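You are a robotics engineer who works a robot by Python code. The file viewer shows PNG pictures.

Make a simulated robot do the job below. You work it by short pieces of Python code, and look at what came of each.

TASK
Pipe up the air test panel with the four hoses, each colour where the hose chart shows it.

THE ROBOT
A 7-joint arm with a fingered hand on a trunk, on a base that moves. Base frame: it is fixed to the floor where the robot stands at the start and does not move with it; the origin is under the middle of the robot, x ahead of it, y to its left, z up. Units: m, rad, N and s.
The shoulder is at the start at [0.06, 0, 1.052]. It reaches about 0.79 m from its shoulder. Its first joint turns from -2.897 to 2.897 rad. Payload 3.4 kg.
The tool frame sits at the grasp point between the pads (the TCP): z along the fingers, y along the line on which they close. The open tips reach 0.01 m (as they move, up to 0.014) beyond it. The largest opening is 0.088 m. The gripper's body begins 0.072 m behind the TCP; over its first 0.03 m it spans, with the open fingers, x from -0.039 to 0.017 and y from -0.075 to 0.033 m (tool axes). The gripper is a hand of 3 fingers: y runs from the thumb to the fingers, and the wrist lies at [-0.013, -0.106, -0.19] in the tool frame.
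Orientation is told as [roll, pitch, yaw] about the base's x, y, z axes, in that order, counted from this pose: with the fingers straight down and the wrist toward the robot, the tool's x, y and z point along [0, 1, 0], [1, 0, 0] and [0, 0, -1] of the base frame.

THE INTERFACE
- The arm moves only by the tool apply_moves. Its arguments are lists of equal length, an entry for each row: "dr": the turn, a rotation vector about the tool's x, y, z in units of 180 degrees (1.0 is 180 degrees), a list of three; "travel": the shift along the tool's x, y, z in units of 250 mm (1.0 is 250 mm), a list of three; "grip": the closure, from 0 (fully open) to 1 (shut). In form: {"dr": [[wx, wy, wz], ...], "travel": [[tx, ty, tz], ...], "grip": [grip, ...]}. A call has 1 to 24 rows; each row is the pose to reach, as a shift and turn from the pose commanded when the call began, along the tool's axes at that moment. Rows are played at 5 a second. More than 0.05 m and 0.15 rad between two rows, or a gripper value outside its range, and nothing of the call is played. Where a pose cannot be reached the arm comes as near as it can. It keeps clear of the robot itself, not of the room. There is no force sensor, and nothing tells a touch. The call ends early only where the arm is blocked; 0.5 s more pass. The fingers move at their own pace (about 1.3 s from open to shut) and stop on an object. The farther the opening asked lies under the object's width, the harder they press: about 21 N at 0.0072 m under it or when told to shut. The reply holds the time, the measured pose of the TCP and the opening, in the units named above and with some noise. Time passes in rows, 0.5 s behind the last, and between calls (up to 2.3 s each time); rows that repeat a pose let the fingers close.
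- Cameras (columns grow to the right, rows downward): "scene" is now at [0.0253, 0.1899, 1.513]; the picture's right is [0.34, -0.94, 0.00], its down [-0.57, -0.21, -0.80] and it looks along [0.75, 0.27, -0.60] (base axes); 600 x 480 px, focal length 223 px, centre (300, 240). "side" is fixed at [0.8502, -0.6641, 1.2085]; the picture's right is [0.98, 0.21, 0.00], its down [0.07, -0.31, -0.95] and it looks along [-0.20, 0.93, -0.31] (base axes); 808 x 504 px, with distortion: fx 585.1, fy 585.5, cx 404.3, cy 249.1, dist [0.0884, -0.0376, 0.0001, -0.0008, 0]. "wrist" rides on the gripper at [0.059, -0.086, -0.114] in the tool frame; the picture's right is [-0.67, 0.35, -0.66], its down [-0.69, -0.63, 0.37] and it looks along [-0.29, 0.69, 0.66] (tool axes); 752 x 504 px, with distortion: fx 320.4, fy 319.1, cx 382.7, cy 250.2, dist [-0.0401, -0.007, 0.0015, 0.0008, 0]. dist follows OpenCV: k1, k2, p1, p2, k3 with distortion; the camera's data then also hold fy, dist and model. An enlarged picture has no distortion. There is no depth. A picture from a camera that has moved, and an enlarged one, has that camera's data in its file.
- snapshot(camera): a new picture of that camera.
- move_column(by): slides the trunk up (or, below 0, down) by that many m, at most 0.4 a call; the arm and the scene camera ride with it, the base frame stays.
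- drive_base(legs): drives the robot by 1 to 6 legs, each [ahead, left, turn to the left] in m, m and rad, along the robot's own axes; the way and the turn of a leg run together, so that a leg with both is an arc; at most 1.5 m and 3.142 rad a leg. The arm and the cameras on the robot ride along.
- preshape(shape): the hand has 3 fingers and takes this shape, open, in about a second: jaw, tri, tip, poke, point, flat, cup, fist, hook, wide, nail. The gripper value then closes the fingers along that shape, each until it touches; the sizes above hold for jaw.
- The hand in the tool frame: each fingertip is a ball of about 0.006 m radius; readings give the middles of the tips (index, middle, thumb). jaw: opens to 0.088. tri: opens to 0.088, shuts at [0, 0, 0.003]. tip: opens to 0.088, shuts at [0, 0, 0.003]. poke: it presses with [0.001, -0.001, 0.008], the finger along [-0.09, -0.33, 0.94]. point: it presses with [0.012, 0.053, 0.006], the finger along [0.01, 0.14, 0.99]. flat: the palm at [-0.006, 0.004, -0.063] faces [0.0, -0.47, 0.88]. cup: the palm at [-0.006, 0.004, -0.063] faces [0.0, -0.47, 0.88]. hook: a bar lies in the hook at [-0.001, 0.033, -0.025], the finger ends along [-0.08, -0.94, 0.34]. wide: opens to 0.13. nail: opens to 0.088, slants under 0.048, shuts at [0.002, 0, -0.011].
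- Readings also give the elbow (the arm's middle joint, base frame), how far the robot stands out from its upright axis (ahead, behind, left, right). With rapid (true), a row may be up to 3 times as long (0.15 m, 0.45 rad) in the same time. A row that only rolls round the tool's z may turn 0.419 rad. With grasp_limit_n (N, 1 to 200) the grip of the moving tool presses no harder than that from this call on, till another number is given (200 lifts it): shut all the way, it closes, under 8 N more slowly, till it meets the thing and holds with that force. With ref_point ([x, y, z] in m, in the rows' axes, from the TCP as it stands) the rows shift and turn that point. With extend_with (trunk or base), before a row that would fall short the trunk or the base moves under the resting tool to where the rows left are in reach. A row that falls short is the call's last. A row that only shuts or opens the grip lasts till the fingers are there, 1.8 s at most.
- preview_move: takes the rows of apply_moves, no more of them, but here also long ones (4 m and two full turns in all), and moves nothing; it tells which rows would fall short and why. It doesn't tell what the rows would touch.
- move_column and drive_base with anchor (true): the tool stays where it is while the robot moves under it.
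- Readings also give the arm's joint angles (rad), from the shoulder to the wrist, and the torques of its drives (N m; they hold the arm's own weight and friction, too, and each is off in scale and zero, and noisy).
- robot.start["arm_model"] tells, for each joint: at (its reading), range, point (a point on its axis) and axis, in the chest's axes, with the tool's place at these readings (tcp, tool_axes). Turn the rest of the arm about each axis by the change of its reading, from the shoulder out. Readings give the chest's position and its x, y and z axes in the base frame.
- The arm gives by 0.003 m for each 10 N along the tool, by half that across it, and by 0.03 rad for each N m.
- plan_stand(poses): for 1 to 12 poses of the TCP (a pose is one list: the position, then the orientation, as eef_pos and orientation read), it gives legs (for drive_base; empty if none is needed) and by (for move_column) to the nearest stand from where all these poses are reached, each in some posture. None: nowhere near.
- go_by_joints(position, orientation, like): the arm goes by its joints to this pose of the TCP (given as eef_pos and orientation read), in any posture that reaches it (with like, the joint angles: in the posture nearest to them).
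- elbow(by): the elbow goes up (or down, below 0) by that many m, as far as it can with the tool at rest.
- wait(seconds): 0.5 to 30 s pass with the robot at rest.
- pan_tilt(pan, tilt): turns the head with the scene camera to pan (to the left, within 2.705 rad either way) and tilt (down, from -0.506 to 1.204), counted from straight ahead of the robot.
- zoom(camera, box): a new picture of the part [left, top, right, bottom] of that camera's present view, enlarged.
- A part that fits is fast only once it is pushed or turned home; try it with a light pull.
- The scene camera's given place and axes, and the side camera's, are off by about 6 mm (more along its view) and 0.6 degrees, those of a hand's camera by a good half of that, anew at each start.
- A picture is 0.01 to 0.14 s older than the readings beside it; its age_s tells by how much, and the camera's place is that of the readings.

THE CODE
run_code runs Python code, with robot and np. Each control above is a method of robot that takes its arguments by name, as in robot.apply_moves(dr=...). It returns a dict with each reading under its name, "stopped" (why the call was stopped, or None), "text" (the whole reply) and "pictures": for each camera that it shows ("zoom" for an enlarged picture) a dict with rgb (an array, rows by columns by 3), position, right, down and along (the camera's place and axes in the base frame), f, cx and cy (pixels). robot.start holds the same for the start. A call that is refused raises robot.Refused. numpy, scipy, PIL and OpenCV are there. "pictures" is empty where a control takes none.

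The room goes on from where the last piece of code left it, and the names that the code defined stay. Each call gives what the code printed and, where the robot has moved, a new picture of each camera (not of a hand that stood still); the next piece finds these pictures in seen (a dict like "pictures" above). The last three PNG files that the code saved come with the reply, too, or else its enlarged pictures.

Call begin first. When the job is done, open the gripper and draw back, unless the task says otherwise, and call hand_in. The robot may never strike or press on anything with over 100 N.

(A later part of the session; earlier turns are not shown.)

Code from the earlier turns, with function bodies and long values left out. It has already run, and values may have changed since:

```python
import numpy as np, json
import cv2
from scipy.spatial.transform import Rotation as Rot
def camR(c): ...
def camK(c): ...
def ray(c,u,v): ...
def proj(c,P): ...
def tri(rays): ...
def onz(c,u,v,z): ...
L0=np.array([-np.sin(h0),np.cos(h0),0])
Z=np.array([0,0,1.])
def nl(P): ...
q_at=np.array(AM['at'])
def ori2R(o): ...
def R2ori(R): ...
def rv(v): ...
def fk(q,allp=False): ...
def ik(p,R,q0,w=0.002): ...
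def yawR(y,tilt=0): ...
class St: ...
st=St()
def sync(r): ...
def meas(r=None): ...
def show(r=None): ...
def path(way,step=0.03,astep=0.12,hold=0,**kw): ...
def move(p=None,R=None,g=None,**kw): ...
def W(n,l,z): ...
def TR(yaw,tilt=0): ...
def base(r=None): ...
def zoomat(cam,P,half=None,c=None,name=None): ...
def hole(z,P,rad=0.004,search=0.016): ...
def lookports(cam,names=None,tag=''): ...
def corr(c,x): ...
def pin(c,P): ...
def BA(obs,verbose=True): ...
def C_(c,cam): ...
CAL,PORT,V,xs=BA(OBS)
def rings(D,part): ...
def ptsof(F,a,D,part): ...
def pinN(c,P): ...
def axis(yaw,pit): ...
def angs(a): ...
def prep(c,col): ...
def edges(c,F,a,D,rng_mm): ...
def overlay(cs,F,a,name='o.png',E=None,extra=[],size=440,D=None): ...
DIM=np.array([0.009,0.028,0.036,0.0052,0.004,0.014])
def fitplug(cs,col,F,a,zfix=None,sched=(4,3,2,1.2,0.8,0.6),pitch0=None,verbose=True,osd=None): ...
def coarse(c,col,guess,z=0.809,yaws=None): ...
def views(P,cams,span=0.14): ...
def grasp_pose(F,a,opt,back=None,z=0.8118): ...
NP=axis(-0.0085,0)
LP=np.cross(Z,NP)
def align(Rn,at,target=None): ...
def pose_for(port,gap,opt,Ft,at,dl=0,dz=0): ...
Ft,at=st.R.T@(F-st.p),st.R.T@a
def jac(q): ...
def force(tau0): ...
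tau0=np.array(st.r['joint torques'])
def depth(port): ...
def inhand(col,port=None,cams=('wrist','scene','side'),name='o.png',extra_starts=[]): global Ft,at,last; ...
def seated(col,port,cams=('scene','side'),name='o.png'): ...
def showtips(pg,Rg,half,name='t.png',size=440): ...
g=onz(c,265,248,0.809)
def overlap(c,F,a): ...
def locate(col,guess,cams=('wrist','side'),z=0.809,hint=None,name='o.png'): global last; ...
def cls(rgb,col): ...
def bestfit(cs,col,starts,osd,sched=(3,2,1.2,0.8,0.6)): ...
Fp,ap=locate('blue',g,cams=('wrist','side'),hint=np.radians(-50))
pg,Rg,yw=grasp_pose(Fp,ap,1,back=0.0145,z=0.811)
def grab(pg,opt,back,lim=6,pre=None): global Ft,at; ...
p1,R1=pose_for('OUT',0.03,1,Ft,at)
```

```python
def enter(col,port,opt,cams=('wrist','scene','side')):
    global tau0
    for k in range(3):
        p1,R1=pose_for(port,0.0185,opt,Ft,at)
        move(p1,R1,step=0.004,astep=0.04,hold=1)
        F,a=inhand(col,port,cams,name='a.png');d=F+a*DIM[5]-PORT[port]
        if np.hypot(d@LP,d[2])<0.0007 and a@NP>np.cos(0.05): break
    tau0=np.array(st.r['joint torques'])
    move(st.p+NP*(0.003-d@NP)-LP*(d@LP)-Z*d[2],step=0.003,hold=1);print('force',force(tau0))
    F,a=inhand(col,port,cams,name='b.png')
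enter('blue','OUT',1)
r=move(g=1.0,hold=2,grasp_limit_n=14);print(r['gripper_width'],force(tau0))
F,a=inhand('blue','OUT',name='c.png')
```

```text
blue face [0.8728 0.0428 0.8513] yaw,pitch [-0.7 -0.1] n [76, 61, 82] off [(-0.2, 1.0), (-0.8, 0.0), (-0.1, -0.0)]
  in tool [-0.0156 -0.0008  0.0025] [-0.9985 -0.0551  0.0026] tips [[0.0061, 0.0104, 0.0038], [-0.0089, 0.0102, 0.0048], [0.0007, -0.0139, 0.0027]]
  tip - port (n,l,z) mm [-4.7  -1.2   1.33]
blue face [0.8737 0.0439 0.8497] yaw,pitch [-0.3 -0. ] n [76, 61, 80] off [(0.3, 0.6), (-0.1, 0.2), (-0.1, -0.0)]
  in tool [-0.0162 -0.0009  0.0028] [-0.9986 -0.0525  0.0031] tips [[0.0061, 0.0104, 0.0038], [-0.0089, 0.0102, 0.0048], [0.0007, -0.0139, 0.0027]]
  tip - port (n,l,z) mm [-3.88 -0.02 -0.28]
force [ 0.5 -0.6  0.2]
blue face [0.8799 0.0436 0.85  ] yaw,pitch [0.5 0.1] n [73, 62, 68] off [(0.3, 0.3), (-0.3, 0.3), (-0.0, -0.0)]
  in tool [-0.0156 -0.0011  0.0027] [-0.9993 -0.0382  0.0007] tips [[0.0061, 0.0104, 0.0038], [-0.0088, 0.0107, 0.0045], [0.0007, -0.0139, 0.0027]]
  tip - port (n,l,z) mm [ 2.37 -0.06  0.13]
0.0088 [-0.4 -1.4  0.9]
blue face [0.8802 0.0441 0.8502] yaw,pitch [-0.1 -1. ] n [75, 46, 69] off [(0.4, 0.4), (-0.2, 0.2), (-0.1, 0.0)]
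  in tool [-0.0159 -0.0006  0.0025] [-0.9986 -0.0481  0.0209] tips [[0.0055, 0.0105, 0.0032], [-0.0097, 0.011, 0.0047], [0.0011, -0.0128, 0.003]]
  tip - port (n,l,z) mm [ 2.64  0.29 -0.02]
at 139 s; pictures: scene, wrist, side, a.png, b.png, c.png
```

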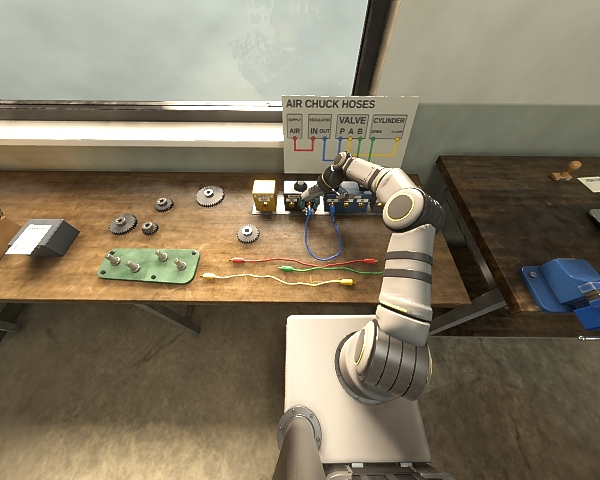

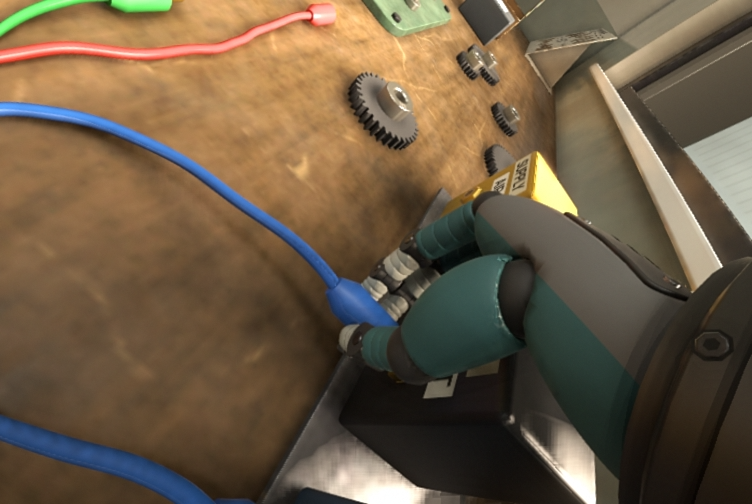

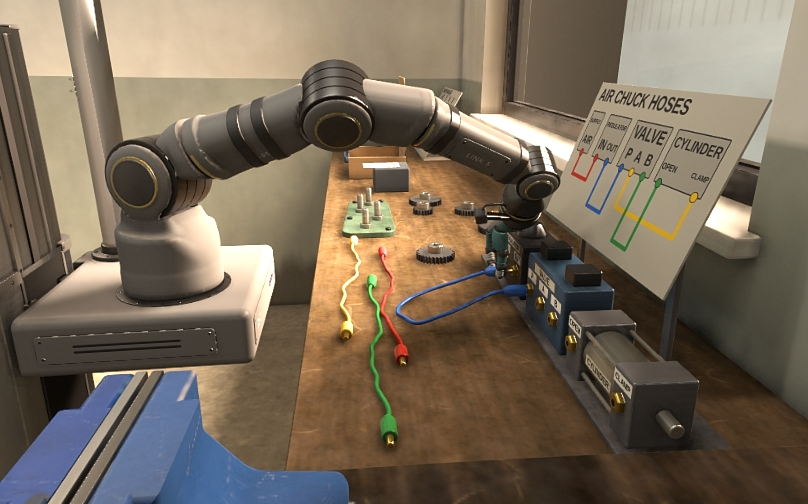

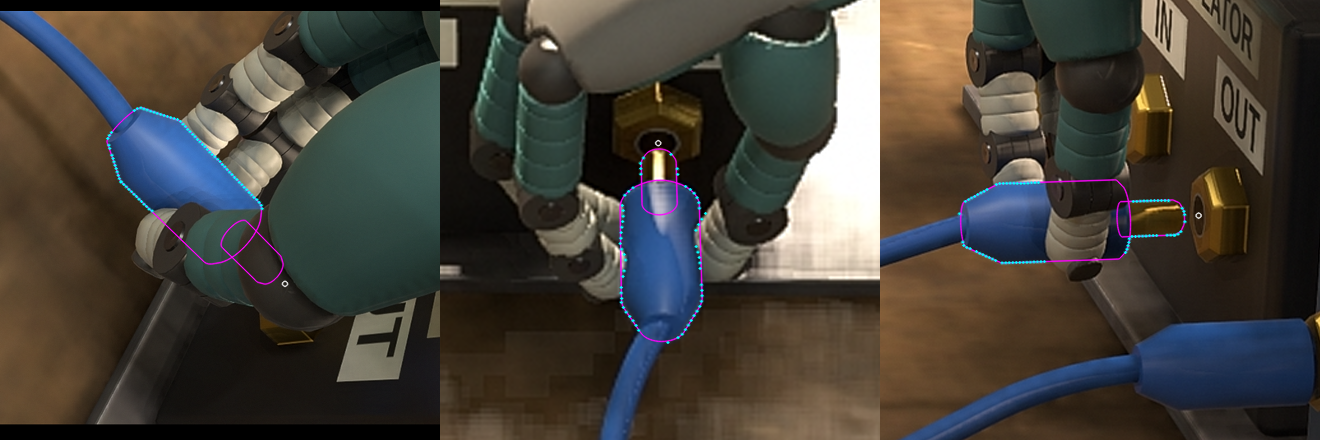

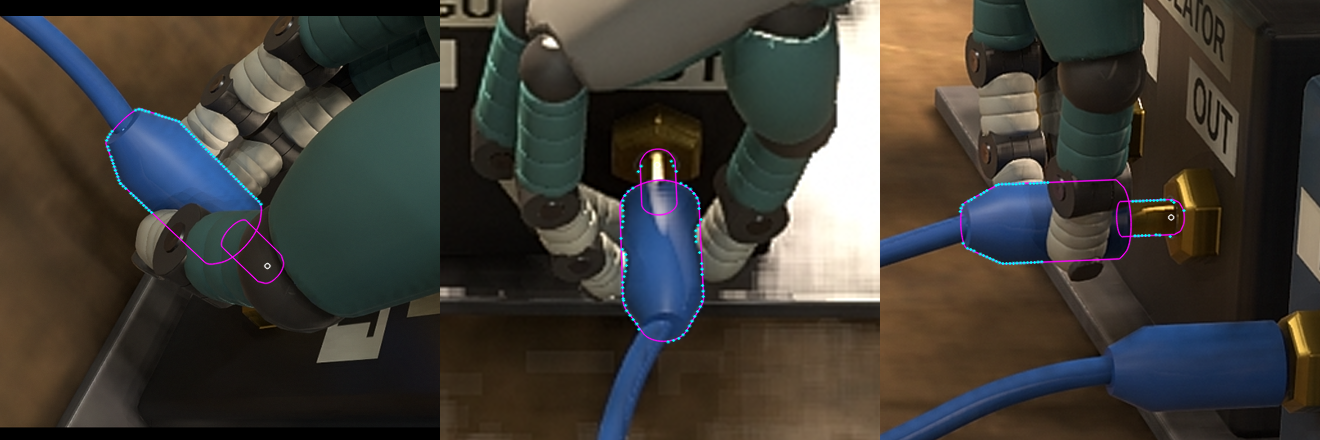

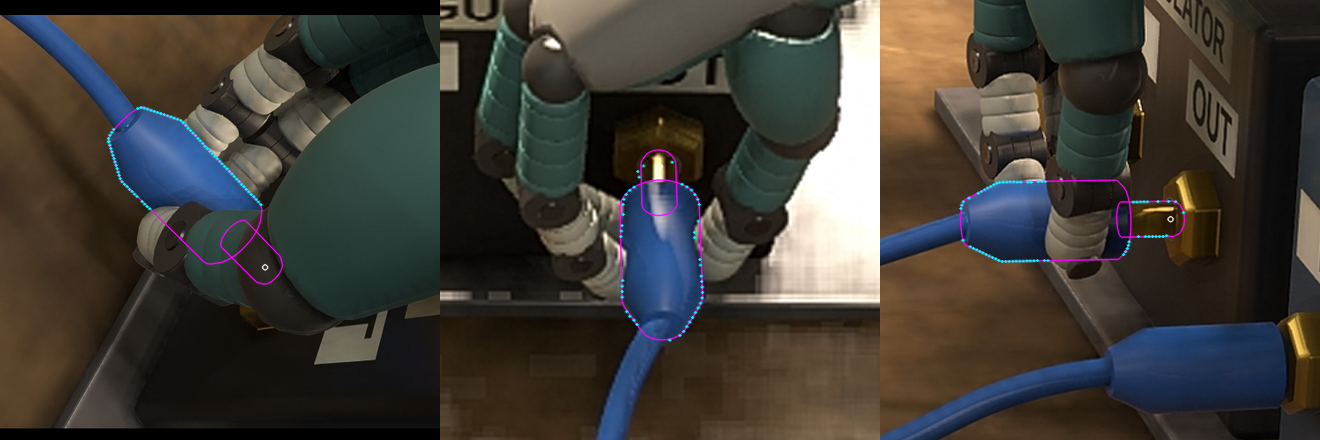

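```python
def pushhome(col,port,cams=('wrist','scene','side'),steps=(0.006,0.004,0.003,0.003,0.003,0.002),lim=200):
    for i,s in enumerate(steps):
        move(st.p+NP*s,step=0.002,hold=1,**({'grasp_limit_n':lim} if i==1 else {}));fo=force(tau0);print('force',fo)
        F,a=inhand(col,port,cams,name='abc'[min(i,2)]+'.png')
        if depth(port)>0.0131 or np.linalg.norm(fo)>25 or st.r['gripper_width']<0.003: break
pushhome('blue','OUT')
```

```text
force [ 5.  -1.4  0.9]
blue face [0.8822 0.0439 0.8503] yaw,pitch [-1.5 -0.9] n [72, 50, 68] off [(-0.1, 0.9), (-0.7, 0.1), (-0.1, -0.0)]
  in tool [-0.0119 -0.0006  0.0024] [-0.9971 -0.0734  0.0182] tips [[0.0055, 0.0105, 0.0032], [-0.0086, 0.0095, 0.0038], [0.0026, -0.0128, 0.0028]]
  tip - port (n,l,z) mm [ 4.64 -0.23  0.14]
force [-1.9  1.   1.2]
blue face [0.8859 0.043  0.8503] yaw,pitch [ 1.7 -2.1] n [71, 47, 57] off [(1.0, 1.7), (-0.0, 0.2), (-0.3, -0.0)]
  in tool [-0.0116 -0.0014  0.0024] [-0.9991 -0.0176  0.0394] tips [[0.0125, 0.0088, 0.0028], [-0.0101, 0.0099, 0.004], [0.0032, -0.0141, 0.003]]
  tip - port (n,l,z) mm [ 8.38 -0.31 -0.12]
force [ 5.4 -0.4  0.8]
blue face [0.8859 0.0439 0.8501] yaw,pitch [-0.1 -0.7] n [74, 52, 57] off [(0.5, 0.4), (-0.2, 0.1), (-0.1, 0.0)]
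  in tool [-0.0087 -0.0003  0.0026] [-0.9987 -0.0483  0.0144] tips [[0.006, 0.0098, 0.0021], [-0.0101, 0.0099, 0.004], [0.003, -0.0128, 0.0034]]
  tip - port (n,l,z) mm [ 8.39  0.15 -0.02]
force [11.2 -0.9  0.7]
blue face [0.8869 0.0437 0.8501] yaw,pitch [-2.4  0.5] n [70, 47, 56] off [(-0.1, 1.0), (-0.8, 0.1), (-0.1, -0.0)]
  in tool [-0.0066 -0.0005  0.0026] [-0.9961 -0.0885 -0.0055] tips [[0.0053, 0.0116, 0.0033], [-0.0085, 0.0102, 0.0038], [0.003, -0.0128, 0.0034]]
  tip - port (n,l,z) mm [ 9.32 -0.65  0.24]
force [15.7  0.   1.6]
blue face [0.8879 0.0439 0.8501] yaw,pitch [-2.4 -0.2] n [74, 46, 57] off [(0.1, 0.7), (-0.6, 0.2), (-0.0, -0.0)]
  in tool [-0.0046 -0.0001  0.0026] [-0.9961 -0.0877  0.0053] tips [[0.0053, 0.0116, 0.0033], [-0.0085, 0.0102, 0.0038], [0.003, -0.0128, 0.0034]]
  tip - port (n,l,z) mm [10.35 -0.34  0.13]
force [14.4 -0.7  2. ]
blue face [0.8914 0.0438 0.8501] yaw,pitch [-1.4 -0.6] n [78, 43, 56] off [(-0.1, 0.7), (-0.5, 0.0), (-0.1, -0.0)]
  in tool [-0.0061 -0.0003  0.0026] [-0.9974 -0.0706  0.0135] tips [[0.0053, 0.0116, 0.0033], [-0.0085, 0.0102, 0.0038], [0.003, -0.0128, 0.0034]]
  tip - port (n,l,z) mm [13.86 -0.25  0.03]
at 144 s; pictures: scene, wrist, side, a.png, b.png, c.png
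```

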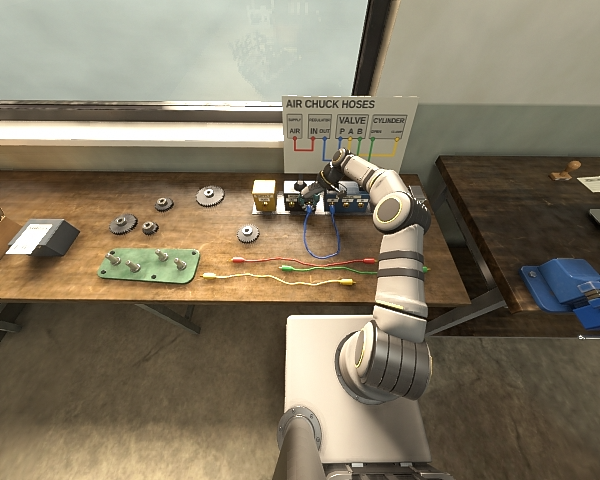

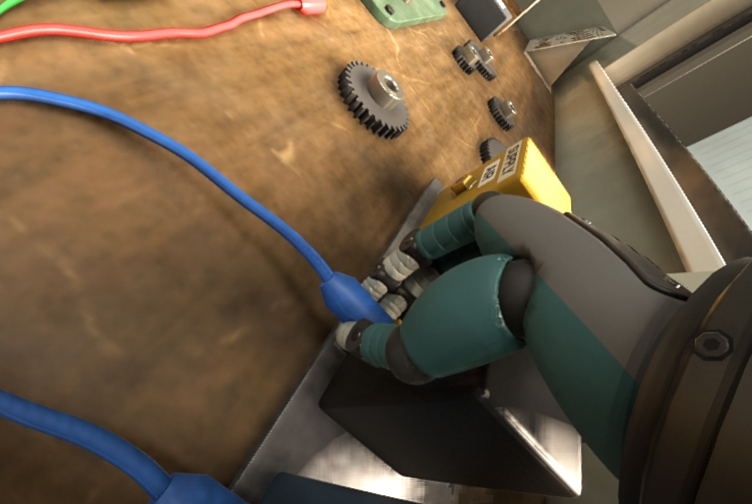

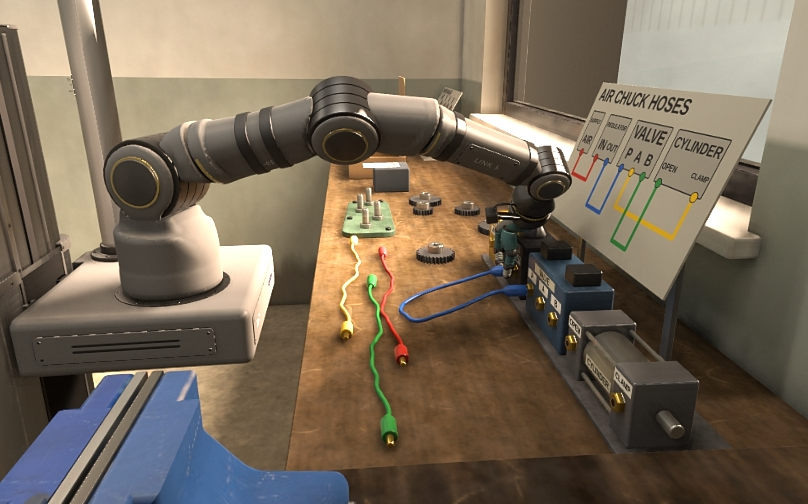

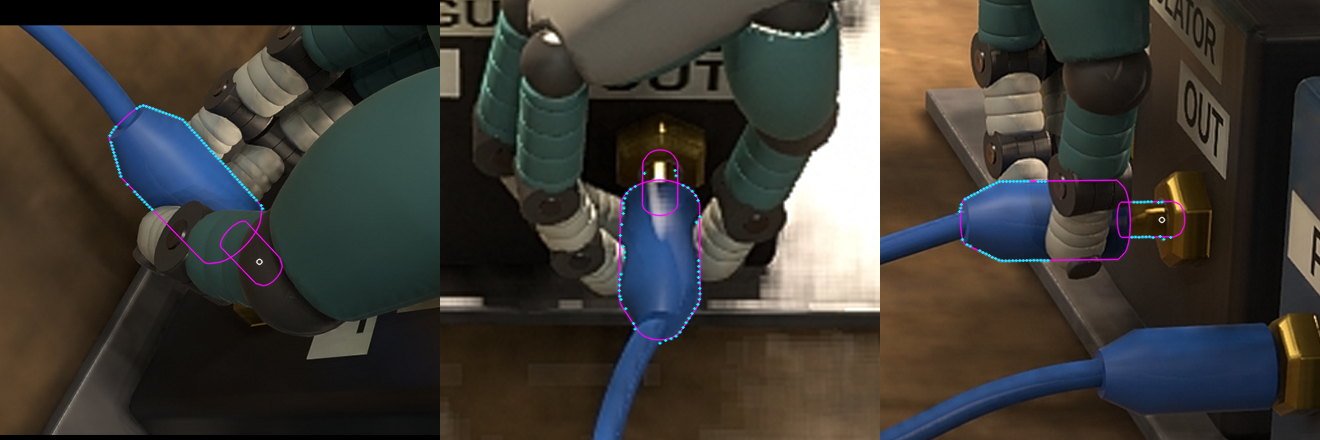

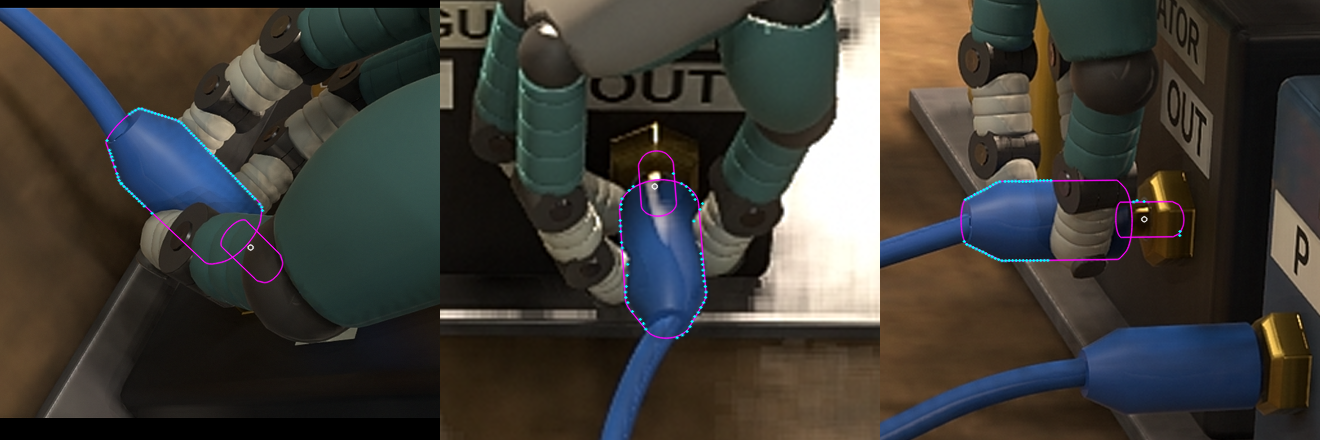

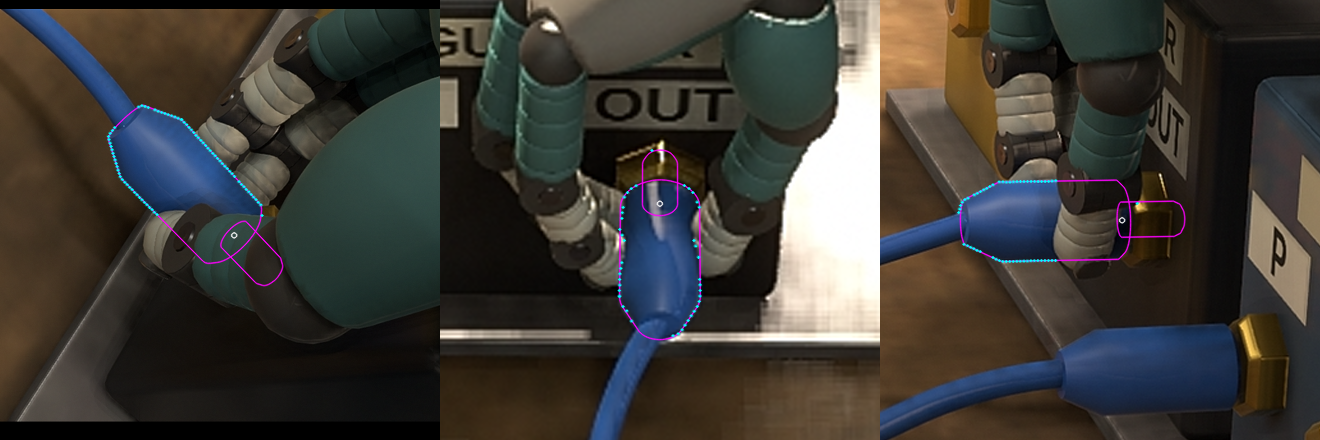

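```python
def pull_release(col,port,cams=('scene','side'),gopen=0.62):
    tot=0
    for s in (0.008,0.002,0.002,0.002):
        move(st.p-NP*s,step=0.002,hold=1);tot+=s;fo=force(tau0);print('pull',round(tot,3),fo)
        if fo[0]<-4: break
    seated(col,port,cams,name='a.png')
    move(st.p+NP*0.003,step=0.002)
    r=move(g=gopen,hold=1)
    move(st.p+Z*0.03-NP*0.006,step=0.01)
    move(st.p+Z*0.05-NP*0.04,step=0.02)
    seated(col,port,cams,name='b.png')
pull_release('blue','OUT')
seated('blue','P',name='c.png')
```

```text
pull 0.008 [-0.1  0.4  3.7]
pull 0.01 [-4.1 -0.1  2.3]
blue face [0.8919 0.0435 0.85  ] yaw,pitch [1.1 0. ] n [51, 53] off [(0.0, 0.2), (0.0, -0.0)]
   OUT face - port mm [ 0.34 -0.27  0.06]
blue face [0.8918 0.0439 0.8499] yaw,pitch [1.8 0.2] n [66, 86] off [(-0.1, 0.1), (0.0, 0.0)]
   OUT face - port mm [ 0.25  0.15 -0.01]
blue face [ 0.8904 -0.0428  0.8497] yaw,pitch [-0.9  0.8] n [53, 89] off [(0.1, 0.1), (0.0, -0.0)]
   P face - port mm [-0.44  0.49 -0.2 ]
at 151 s; pictures: scene, wrist, side, a.png, b.png, c.png
```

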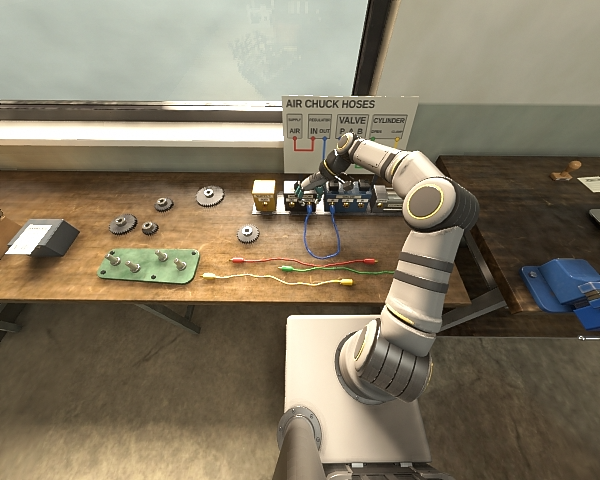

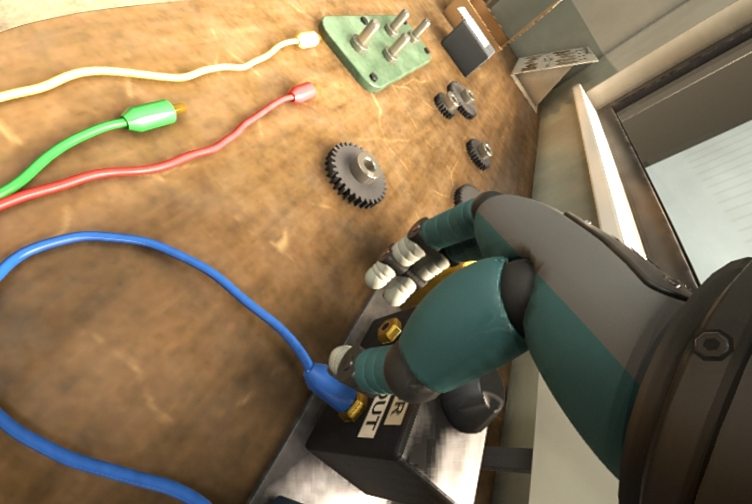

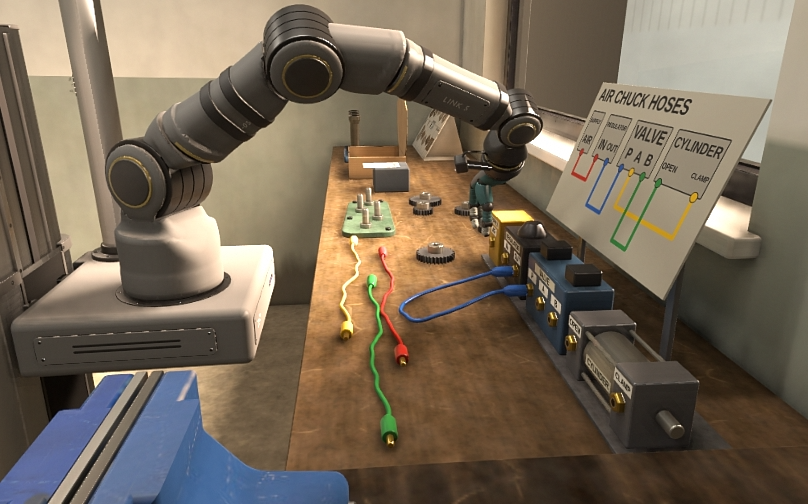

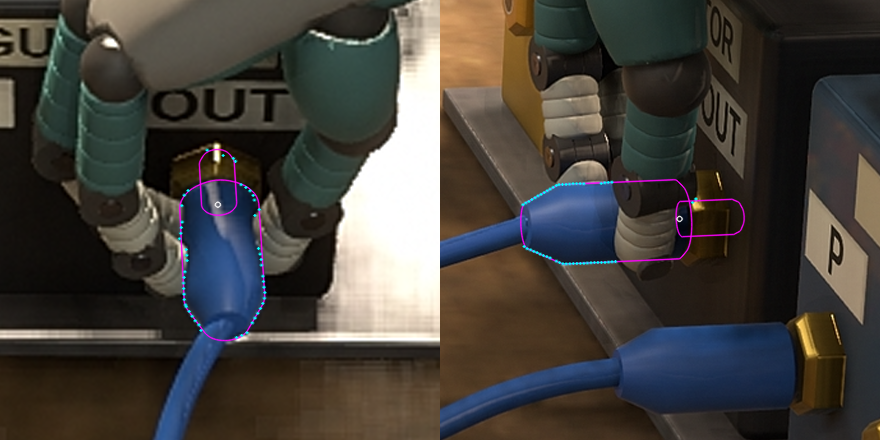

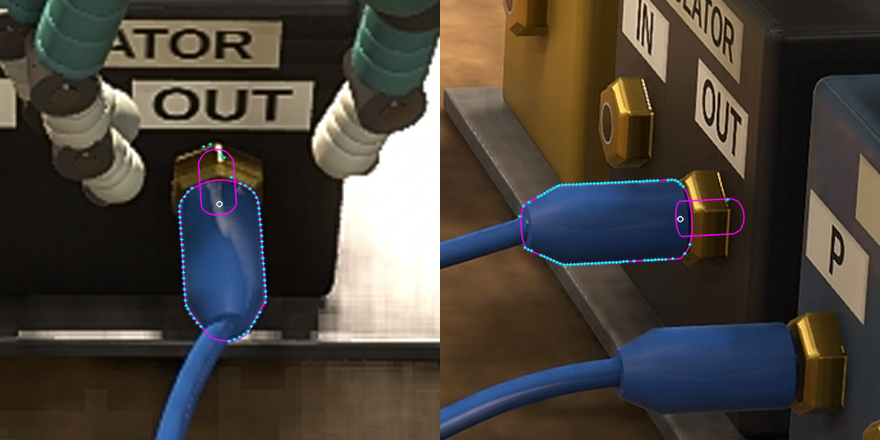

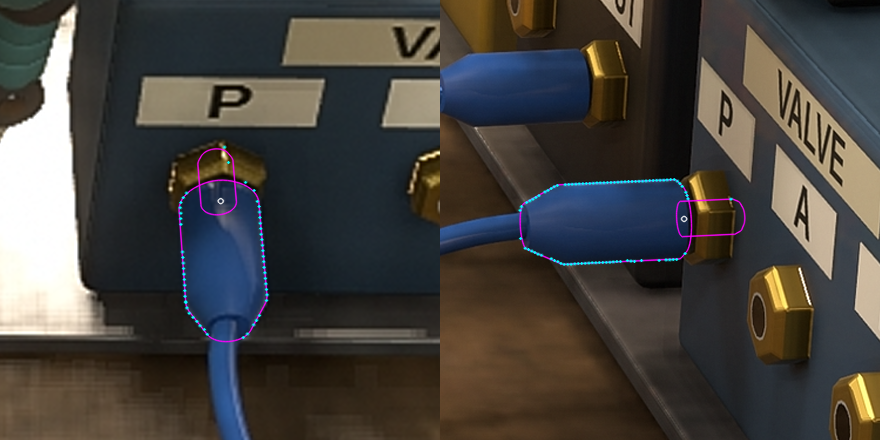

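```python
def chk(bn,bl,n,l,z_,yaw,q0=None,cz=1.0515):
    q,e=ik(np.array([n-bn,l-bl,z_-cz]),yawR(yaw),q_at if q0 is None else q0);return q.round(2),round(e,4)
for bl in (0.12,0.16,0.2):
    print(bl,'AIR o2',chk(0.305,bl,0.89,0.212,0.853,-np.pi/2),'IN o1',chk(0.305,bl,0.885,0.11,0.853,np.pi/2))
    print('   pickL',chk(0.305,bl,0.69,0.29,0.811,0),'pickR',chk(0.305,bl,0.68,-0.15,0.811,0))
```

```text
0.12 AIR o2 (array([-0.6 ,  1.18, -0.52,  0.85, -0.13,  1.39,  1.93]), 0.0) IN o1 (array([ 0.4 ,  1.13,  0.4 ,  0.9 ,  0.29,  1.29, -1.86]), 0.0)
   pickL (array([ 0.08,  0.5 ,  0.71,  2.4 , -2.  ,  0.66,  2.36]), 0.0) pickR (array([ 0.83,  0.56, -0.11,  2.06,  1.45,  0.56, -2.21]), 0.0)
0.16 AIR o2 (array([-0.58,  1.12, -0.56,  0.99, -0.13,  1.29,  1.88]), 0.0) IN o1 (array([ 0.43,  1.19,  0.37,  0.78,  0.29,  1.39, -1.91]), 0.0)
   pickL (array([-0.54,  0.34, -0.04,  2.49,  0.83, -0.39, -0.37]), 0.0) pickR (array([ 1.12,  0.64,  0.15,  1.91,  1.14,  0.5 , -2.03]), 0.0)
0.2 AIR o2 (array([-0.54,  1.08, -0.59,  1.08, -0.13,  1.2 ,  1.82]), 0.0) IN o1 (array([ 0.45,  1.29,  0.33,  0.58,  0.29,  1.51, -1.94]), 0.0)
   pickL (array([-0.21,  0.32,  0.13,  2.52,  0.68, -0.38, -0.4 ]), 0.0063) pickR (array([ 1.32,  0.76,  0.34,  1.75,  0.79,  0.49, -1.79]), 0.0)
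at 151 s; pictures: none, as the robot has not moved
```

```python
move(W(0.78,0.0,0.96),TR(0.6));show()
b=base()
r=robot.drive_base(legs=[[0.305-b[0],0.12-b[1],0]]); sync(r); print(base()); show()
move(W(0.77,0.14,0.93),TR(0.3));st.r=robot.wait(seconds=0.5);show()
def resid(cam,names):
    out={}
    c=C_(robot.snapshot(camera=cam)['pictures'][cam],cam);H,Wd=c['rgb'].shape[:2]
    for k in names:
        P=PORT[k];u,v=proj(c,P)[0]
        if not(25<u<Wd-25 and 25<v<H-25): continue
        z=views(P,(cam,),span=0.05)[0];b=hole(z,P)
        if b is None: continue
        d=(P-z['position'])@z['along'];out[k]=((b[0]-pin(z,P))*d/z['f']*1e3).round(1)
    print(cam,out);return out
o=resid('wrist',['AIR','IN','A','B']);o=resid('scene',['AIR','IN','A','B','OPEN','CLAMP']);o=resid('side',['AIR','IN','A','B','OPEN','CLAMP'])
```

```text
t 153.3 tcp nl [0.781  0.002  0.9594] ori [-0.004  -0.001   0.5967] w 0.0329 q [ 0.74  0.18  0.8   2.08  0.5   0.42 -0.97] stopped None
[0.3007 0.1253 0.0077]
t 155.2 tcp nl [0.7784 0.2054 0.9596] ori [-0.007   0.      0.5977] w 0.0329 q [ 0.74  0.18  0.8   2.08  0.5   0.43 -0.97] stopped None
t 156.9 tcp nl [0.769  0.141  0.9273] ori [-0.004  -0.002   0.3027] w 0.0329 q [ 0.82  0.15  0.74  2.22  0.59  0.25 -0.94] stopped None
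wrist {'AIR': array([0.7, 1.3]), 'A': array([0.4, 1.4])}
scene {'AIR': array([0. , 0.1])}
side {'IN': array([-0.1,  0. ]), 'A': array([-0. , -0.1]), 'B': array([ 0.1, -0. ]), 'OPEN': array([ 0., -0.]), 'CLAMP': array([-0.,  0.])}
at 157 s; pictures: scene, wrist, side, 543_zoom.png, 545_zoom.png, 547_zoom.png
```

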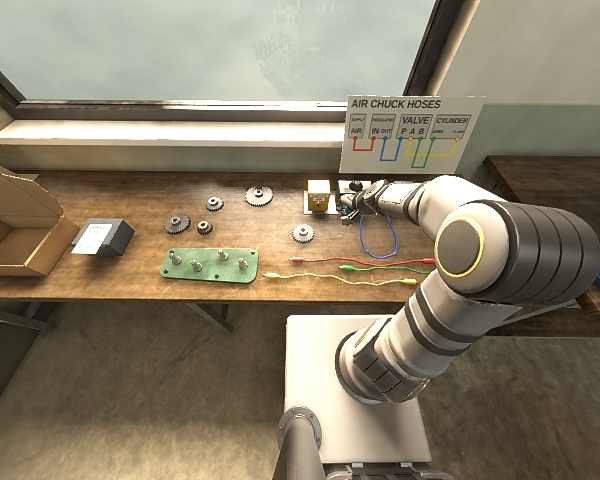

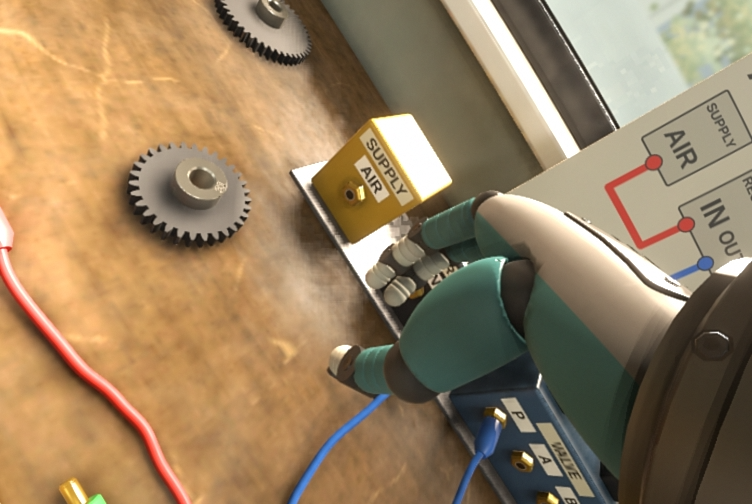

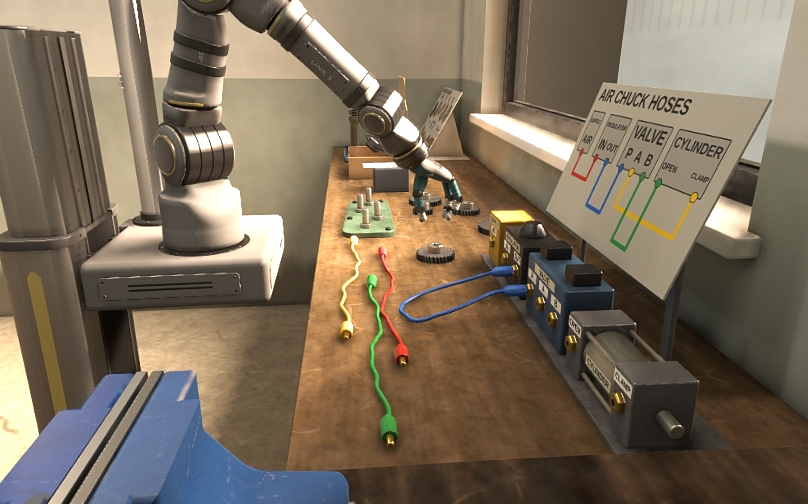

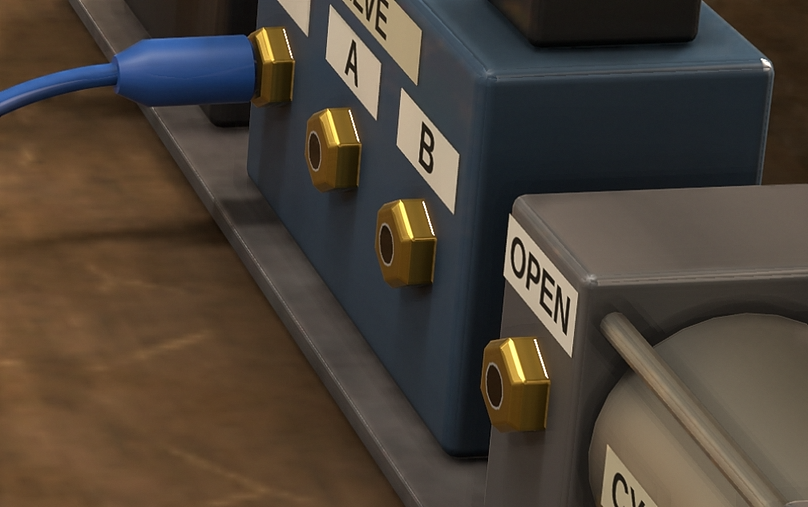

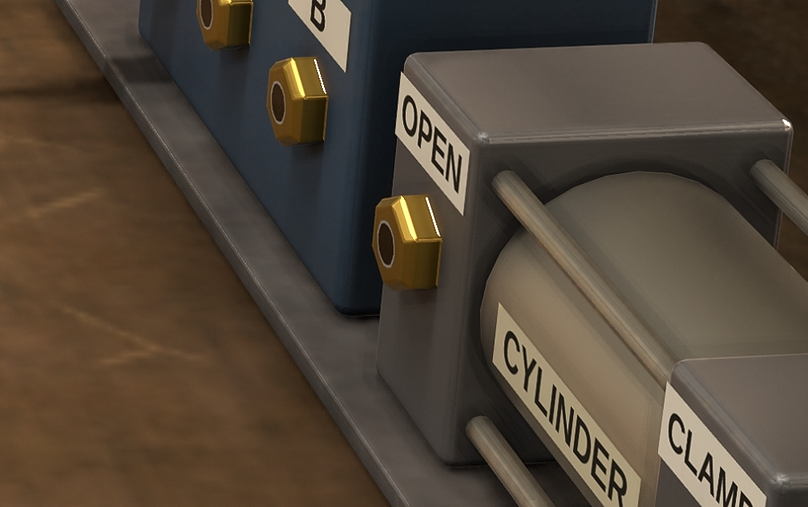

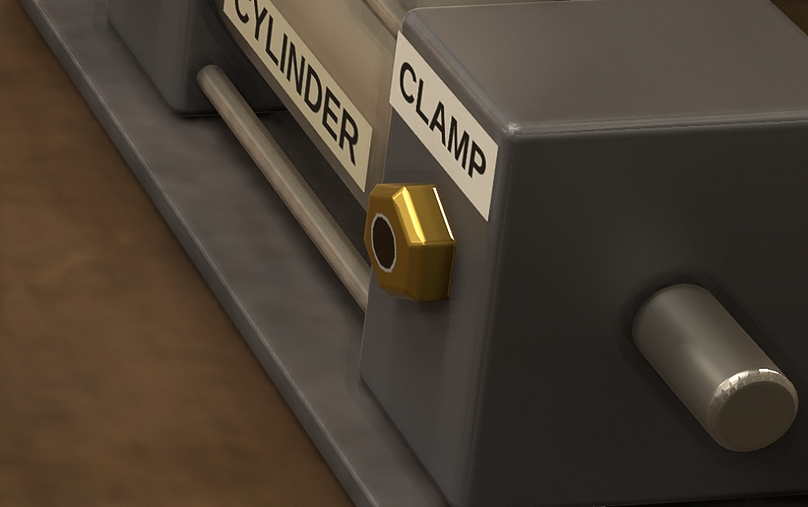

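```python
def blend(k=0.4):
    pm,Rm=meas();st.p=st.p+k*(pm-st.p);st.R=st.R@rv(k*Rot.from_matrix(st.R.T@Rm).as_rotvec())
blend(0.5)
c=C_(seen['scene'],'scene');g=onz(c,296,259,0.809);print(nl(g))
move(g+Z*0.10-L0*0.03,TR(0.1));blend();show()
move(g+Z*0.06,TR(0),0.6);st.r=robot.wait(seconds=0.5);show();blend()
Fp,ap=locate('red',g,cams=('wrist','side'),hint=np.pi/2)
pg,Rg,yw=grasp_pose(Fp,ap,2,back=0.0135,z=0.811);print(nl(pg),yw)
showtips(pg,Rg,0.023)
```

```text
[0.685  0.2953 0.809 ]
t 158.7 tcp nl [0.688  0.2665 0.9134] ori [0.001  0.002  0.1027] w 0.0329 q [ 0.89 -0.23  1.33  2.47 -0.1   0.13  0.5 ] stopped None
t 160.2 tcp nl [0.6848 0.2971 0.8705] ori [-0.002  -0.002  -0.0013] w 0.035 q [ 1.34 -0.44  1.91  2.42  0.03  0.05  0.69] stopped None
red face [0.6831 0.3063 0.8088] yaw,pitch [89.3  0.3] n [77, 36] off [(0.1, -0.1), (-1.6, 0.1)]
[0.6829 0.2928 0.811 ] -0.013048123749942242
at 160 s; pictures: scene, wrist, side, o.png, t.png
```

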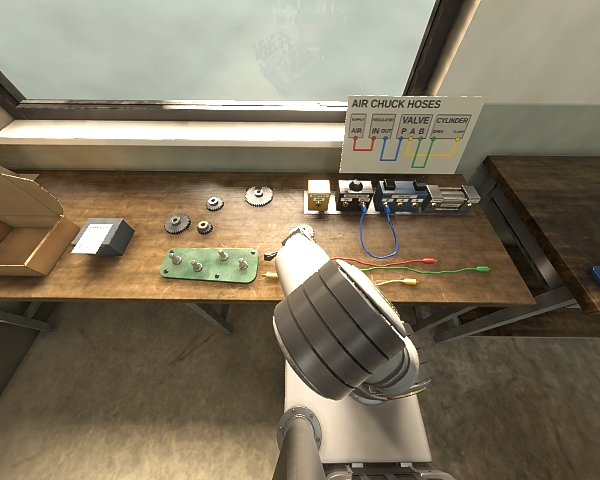

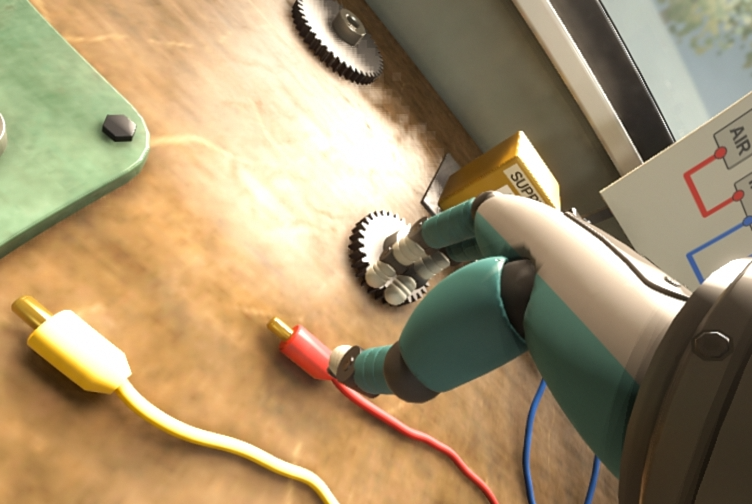

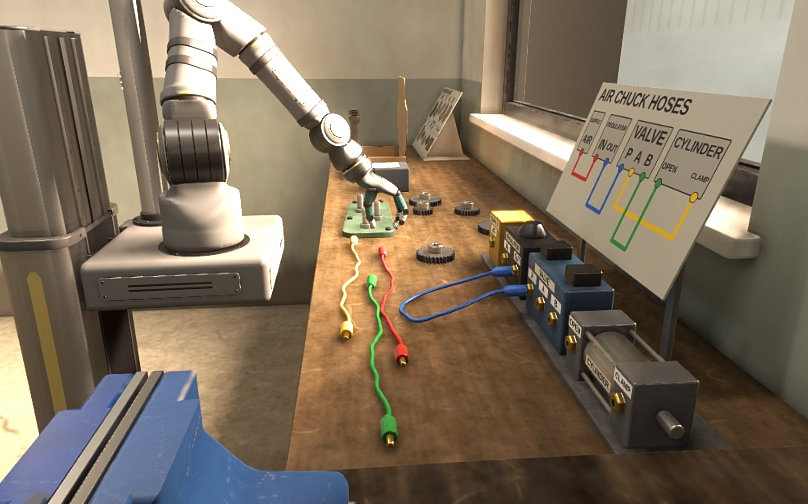

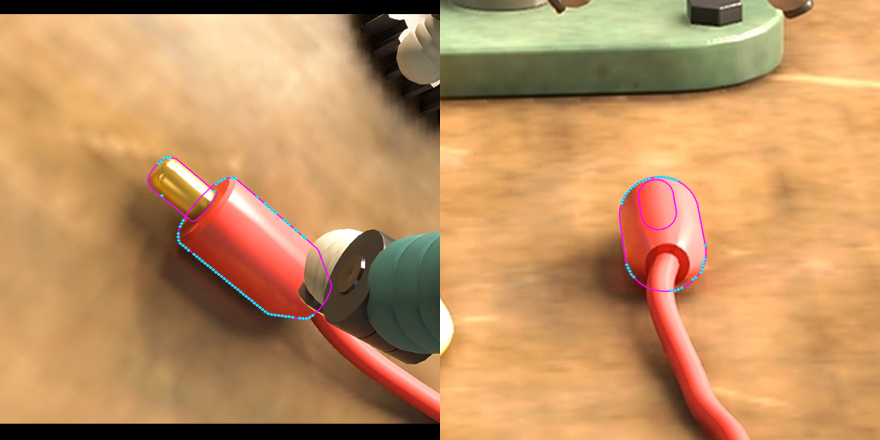

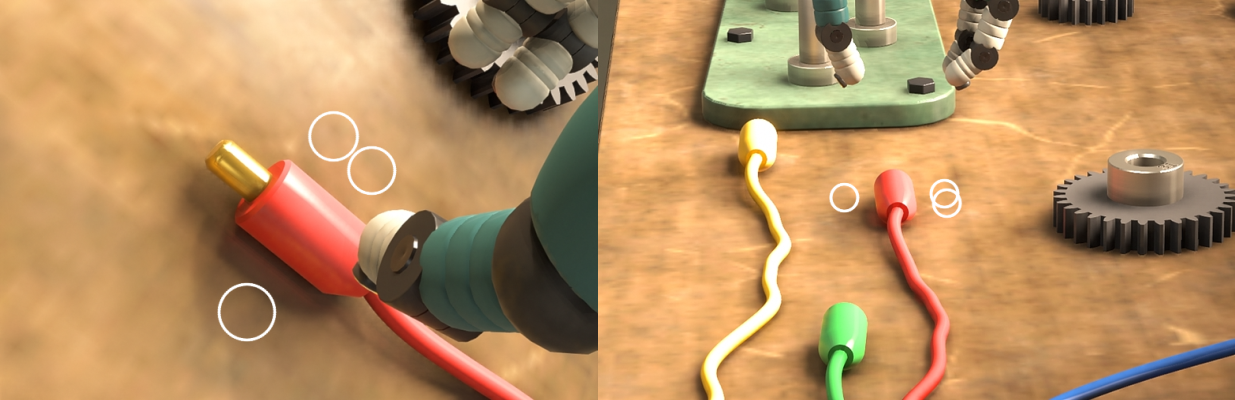

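```python
def preview(way):
    r=robot.preview_move(dr=[(Rot.from_matrix(st.R.T@b).as_rotvec()/np.pi).tolist() for a,b in way],travel=[(st.R.T@(a-st.p)/0.25).tolist() for a,b in way],grip=[st.grip]*len(way))
    print(r['text']);return r
p1,R1=pose_for('AIR',0.03,2,np.array([0.0135,0,0.002]),np.array([1.,0,0]))
way=[(pg,Rg),(pg+Z*0.06,Rg),(W(0.75,0.24,0.90),TR(-0.7)),(p1-NP*0.03+Z*0.02,R1),(p1,R1),(p1+NP*0.04,R1)]
r=preview(way)
```

```text
every row is in reach
fingertips at the last pose, as now bent (base frame): [[0.794, 0.451, 0.847], [0.781, 0.447, 0.847], [0.775, 0.495, 0.847]]
at 160 s; pictures: scene, wrist, side
```

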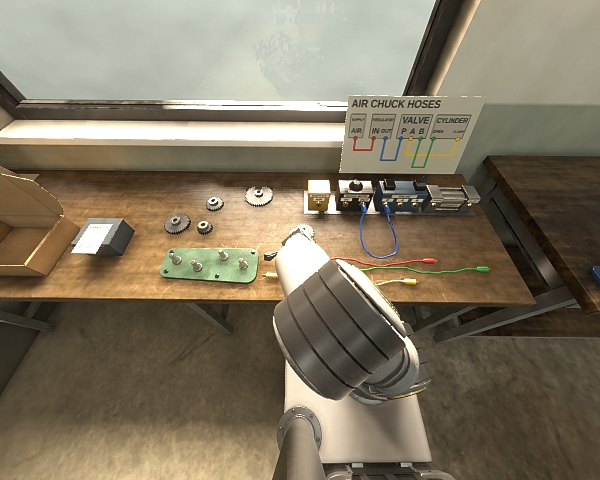

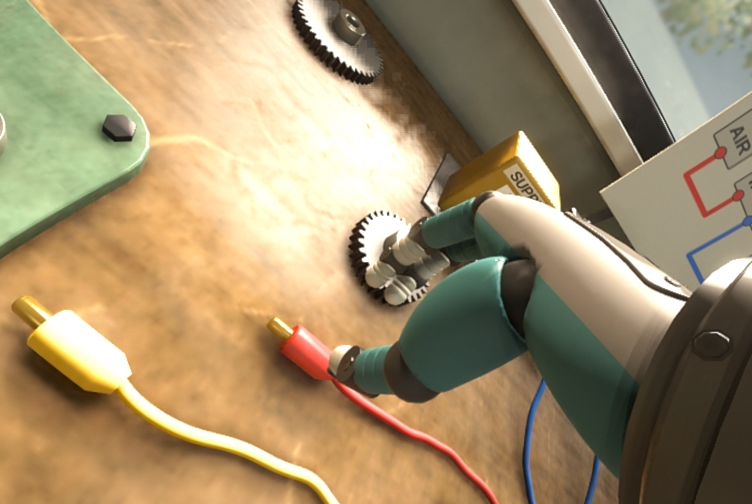

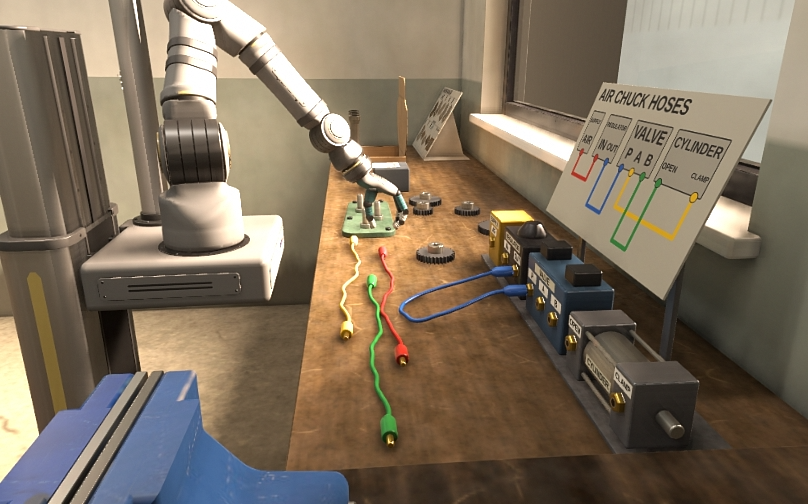

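```python
move(pg+Z*0.02,Rg,step=0.015,hold=1);show();blend()
grab(pg,2,0.0135)
r=move(st.p+Z*0.015,step=0.004,hold=1); show()
F,a=inhand('red',cams=('wrist','side'))
```

```text
t 161.3 tcp nl [0.682  0.2922 0.8325] ori [ 0.002   0.003  -0.0153] w 0.035 q [ 1.55 -0.52  2.14  2.43  0.07 -0.08  0.72] stopped None
t 162.6 tcp nl [0.6821 0.2919 0.8102] ori [ 0.002   0.003  -0.0153] w 0.035 q [ 1.64 -0.59  2.25  2.42  0.08 -0.14  0.75] stopped None
0.0137 [[0.0046, 0.0106, 0.0026], [-0.0096, 0.013, 0.003], [-0.0006, -0.0135, 0.0017]]
t 165.8 tcp nl [0.6832 0.2923 0.826 ] ori [ 0.002   0.003  -0.0153] w 0.0137 q [ 1.58 -0.54  2.18  2.43  0.08 -0.09  0.73] stopped None
red face [0.6828 0.3049 0.8258] yaw,pitch [89.3  1.4] n [50, 44] off [(0.5, -0.7), (-0.1, 0.1)]
  in tool [ 0.0122 -0.0003  0.0002] [ 0.9997 -0.0015 -0.0243] tips [[0.0051, 0.0117, 0.0039], [-0.0096, 0.013, 0.003], [-0.0006, -0.0135, 0.0017]]
at 166 s; pictures: scene, wrist, side, o.png
```

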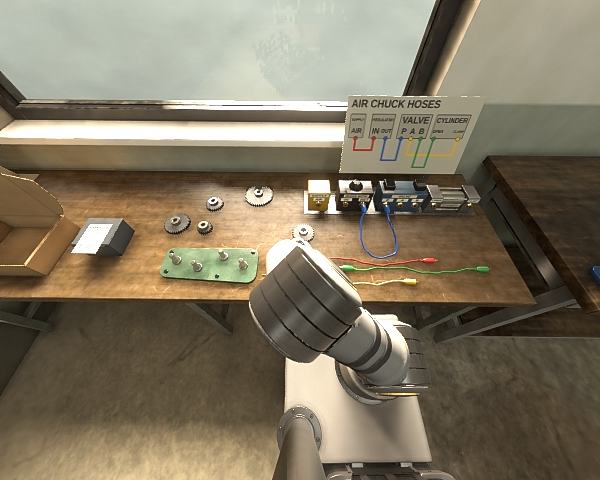

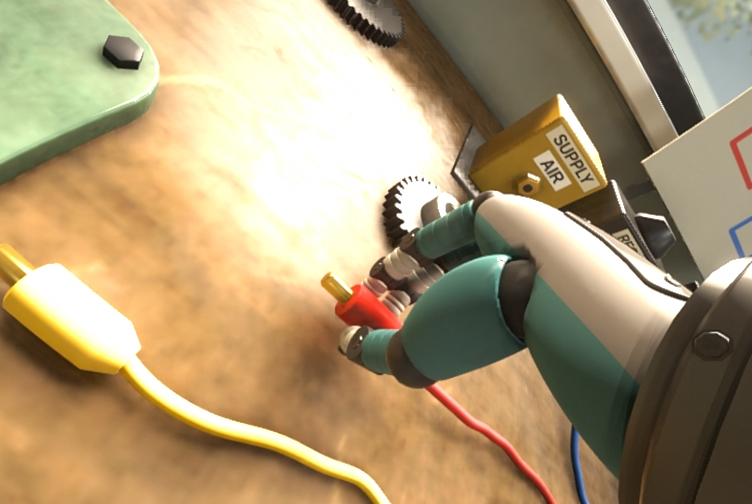

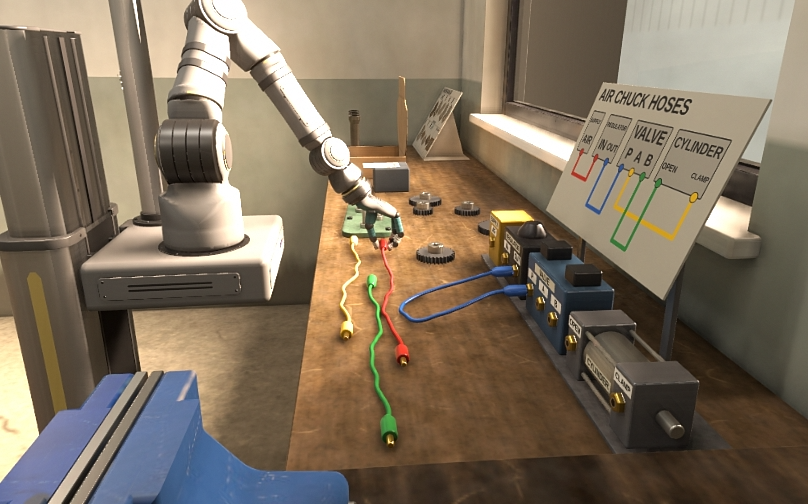

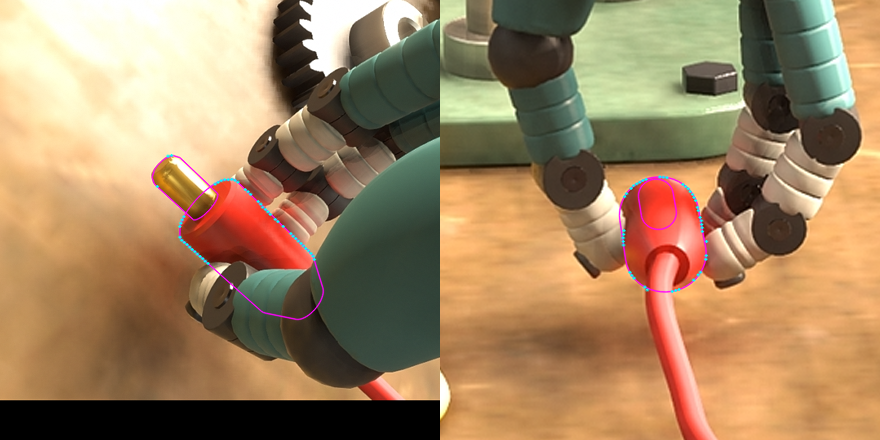

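```python
p1,R1=pose_for('AIR',0.035,2,Ft,at)
path([(W(0.69,0.285,0.87),None,None),(W(0.76,0.25,0.89),TR(-0.7),None)],step=0.012,astep=0.06);show()
path([(p1-NP*0.02+Z*0.02,R1,None),(p1,R1,None)],step=0.012,astep=0.06,hold=2);show()
F,a=inhand('red','AIR')
```

```text
t 169.7 tcp nl [0.7608 0.2485 0.889 ] ori [-0.002   0.003  -0.7003] w 0.0141 q [ 1.59 -0.81  1.91  2.04  0.28  0.55  1.02] stopped None
t 173.9 tcp nl [0.8472 0.2111 0.8505] ori [-0.027   0.     -1.5843] w 0.0154 q [ 2.2  -1.3   2.    1.16  0.47  1.33  1.65] stopped None
red face [0.8609 0.213  0.8521] yaw,pitch [2.7 5.9] n [75, 51, 58] off [(0.2, -0.6), (-0.6, -0.2), (-0.1, 0.0)]
  in tool [ 0.015 -0.001 -0.002] [ 0.9902 -0.0575 -0.127 ] tips [[0.0044, 0.0116, 0.0023], [-0.0091, 0.0112, 0.0032], [-0.0006, -0.0141, 0.0024]]
  tip - port (n,l,z) mm [-18.16   1.49   3.58]
at 174 s; pictures: scene, wrist, side, o.png
```

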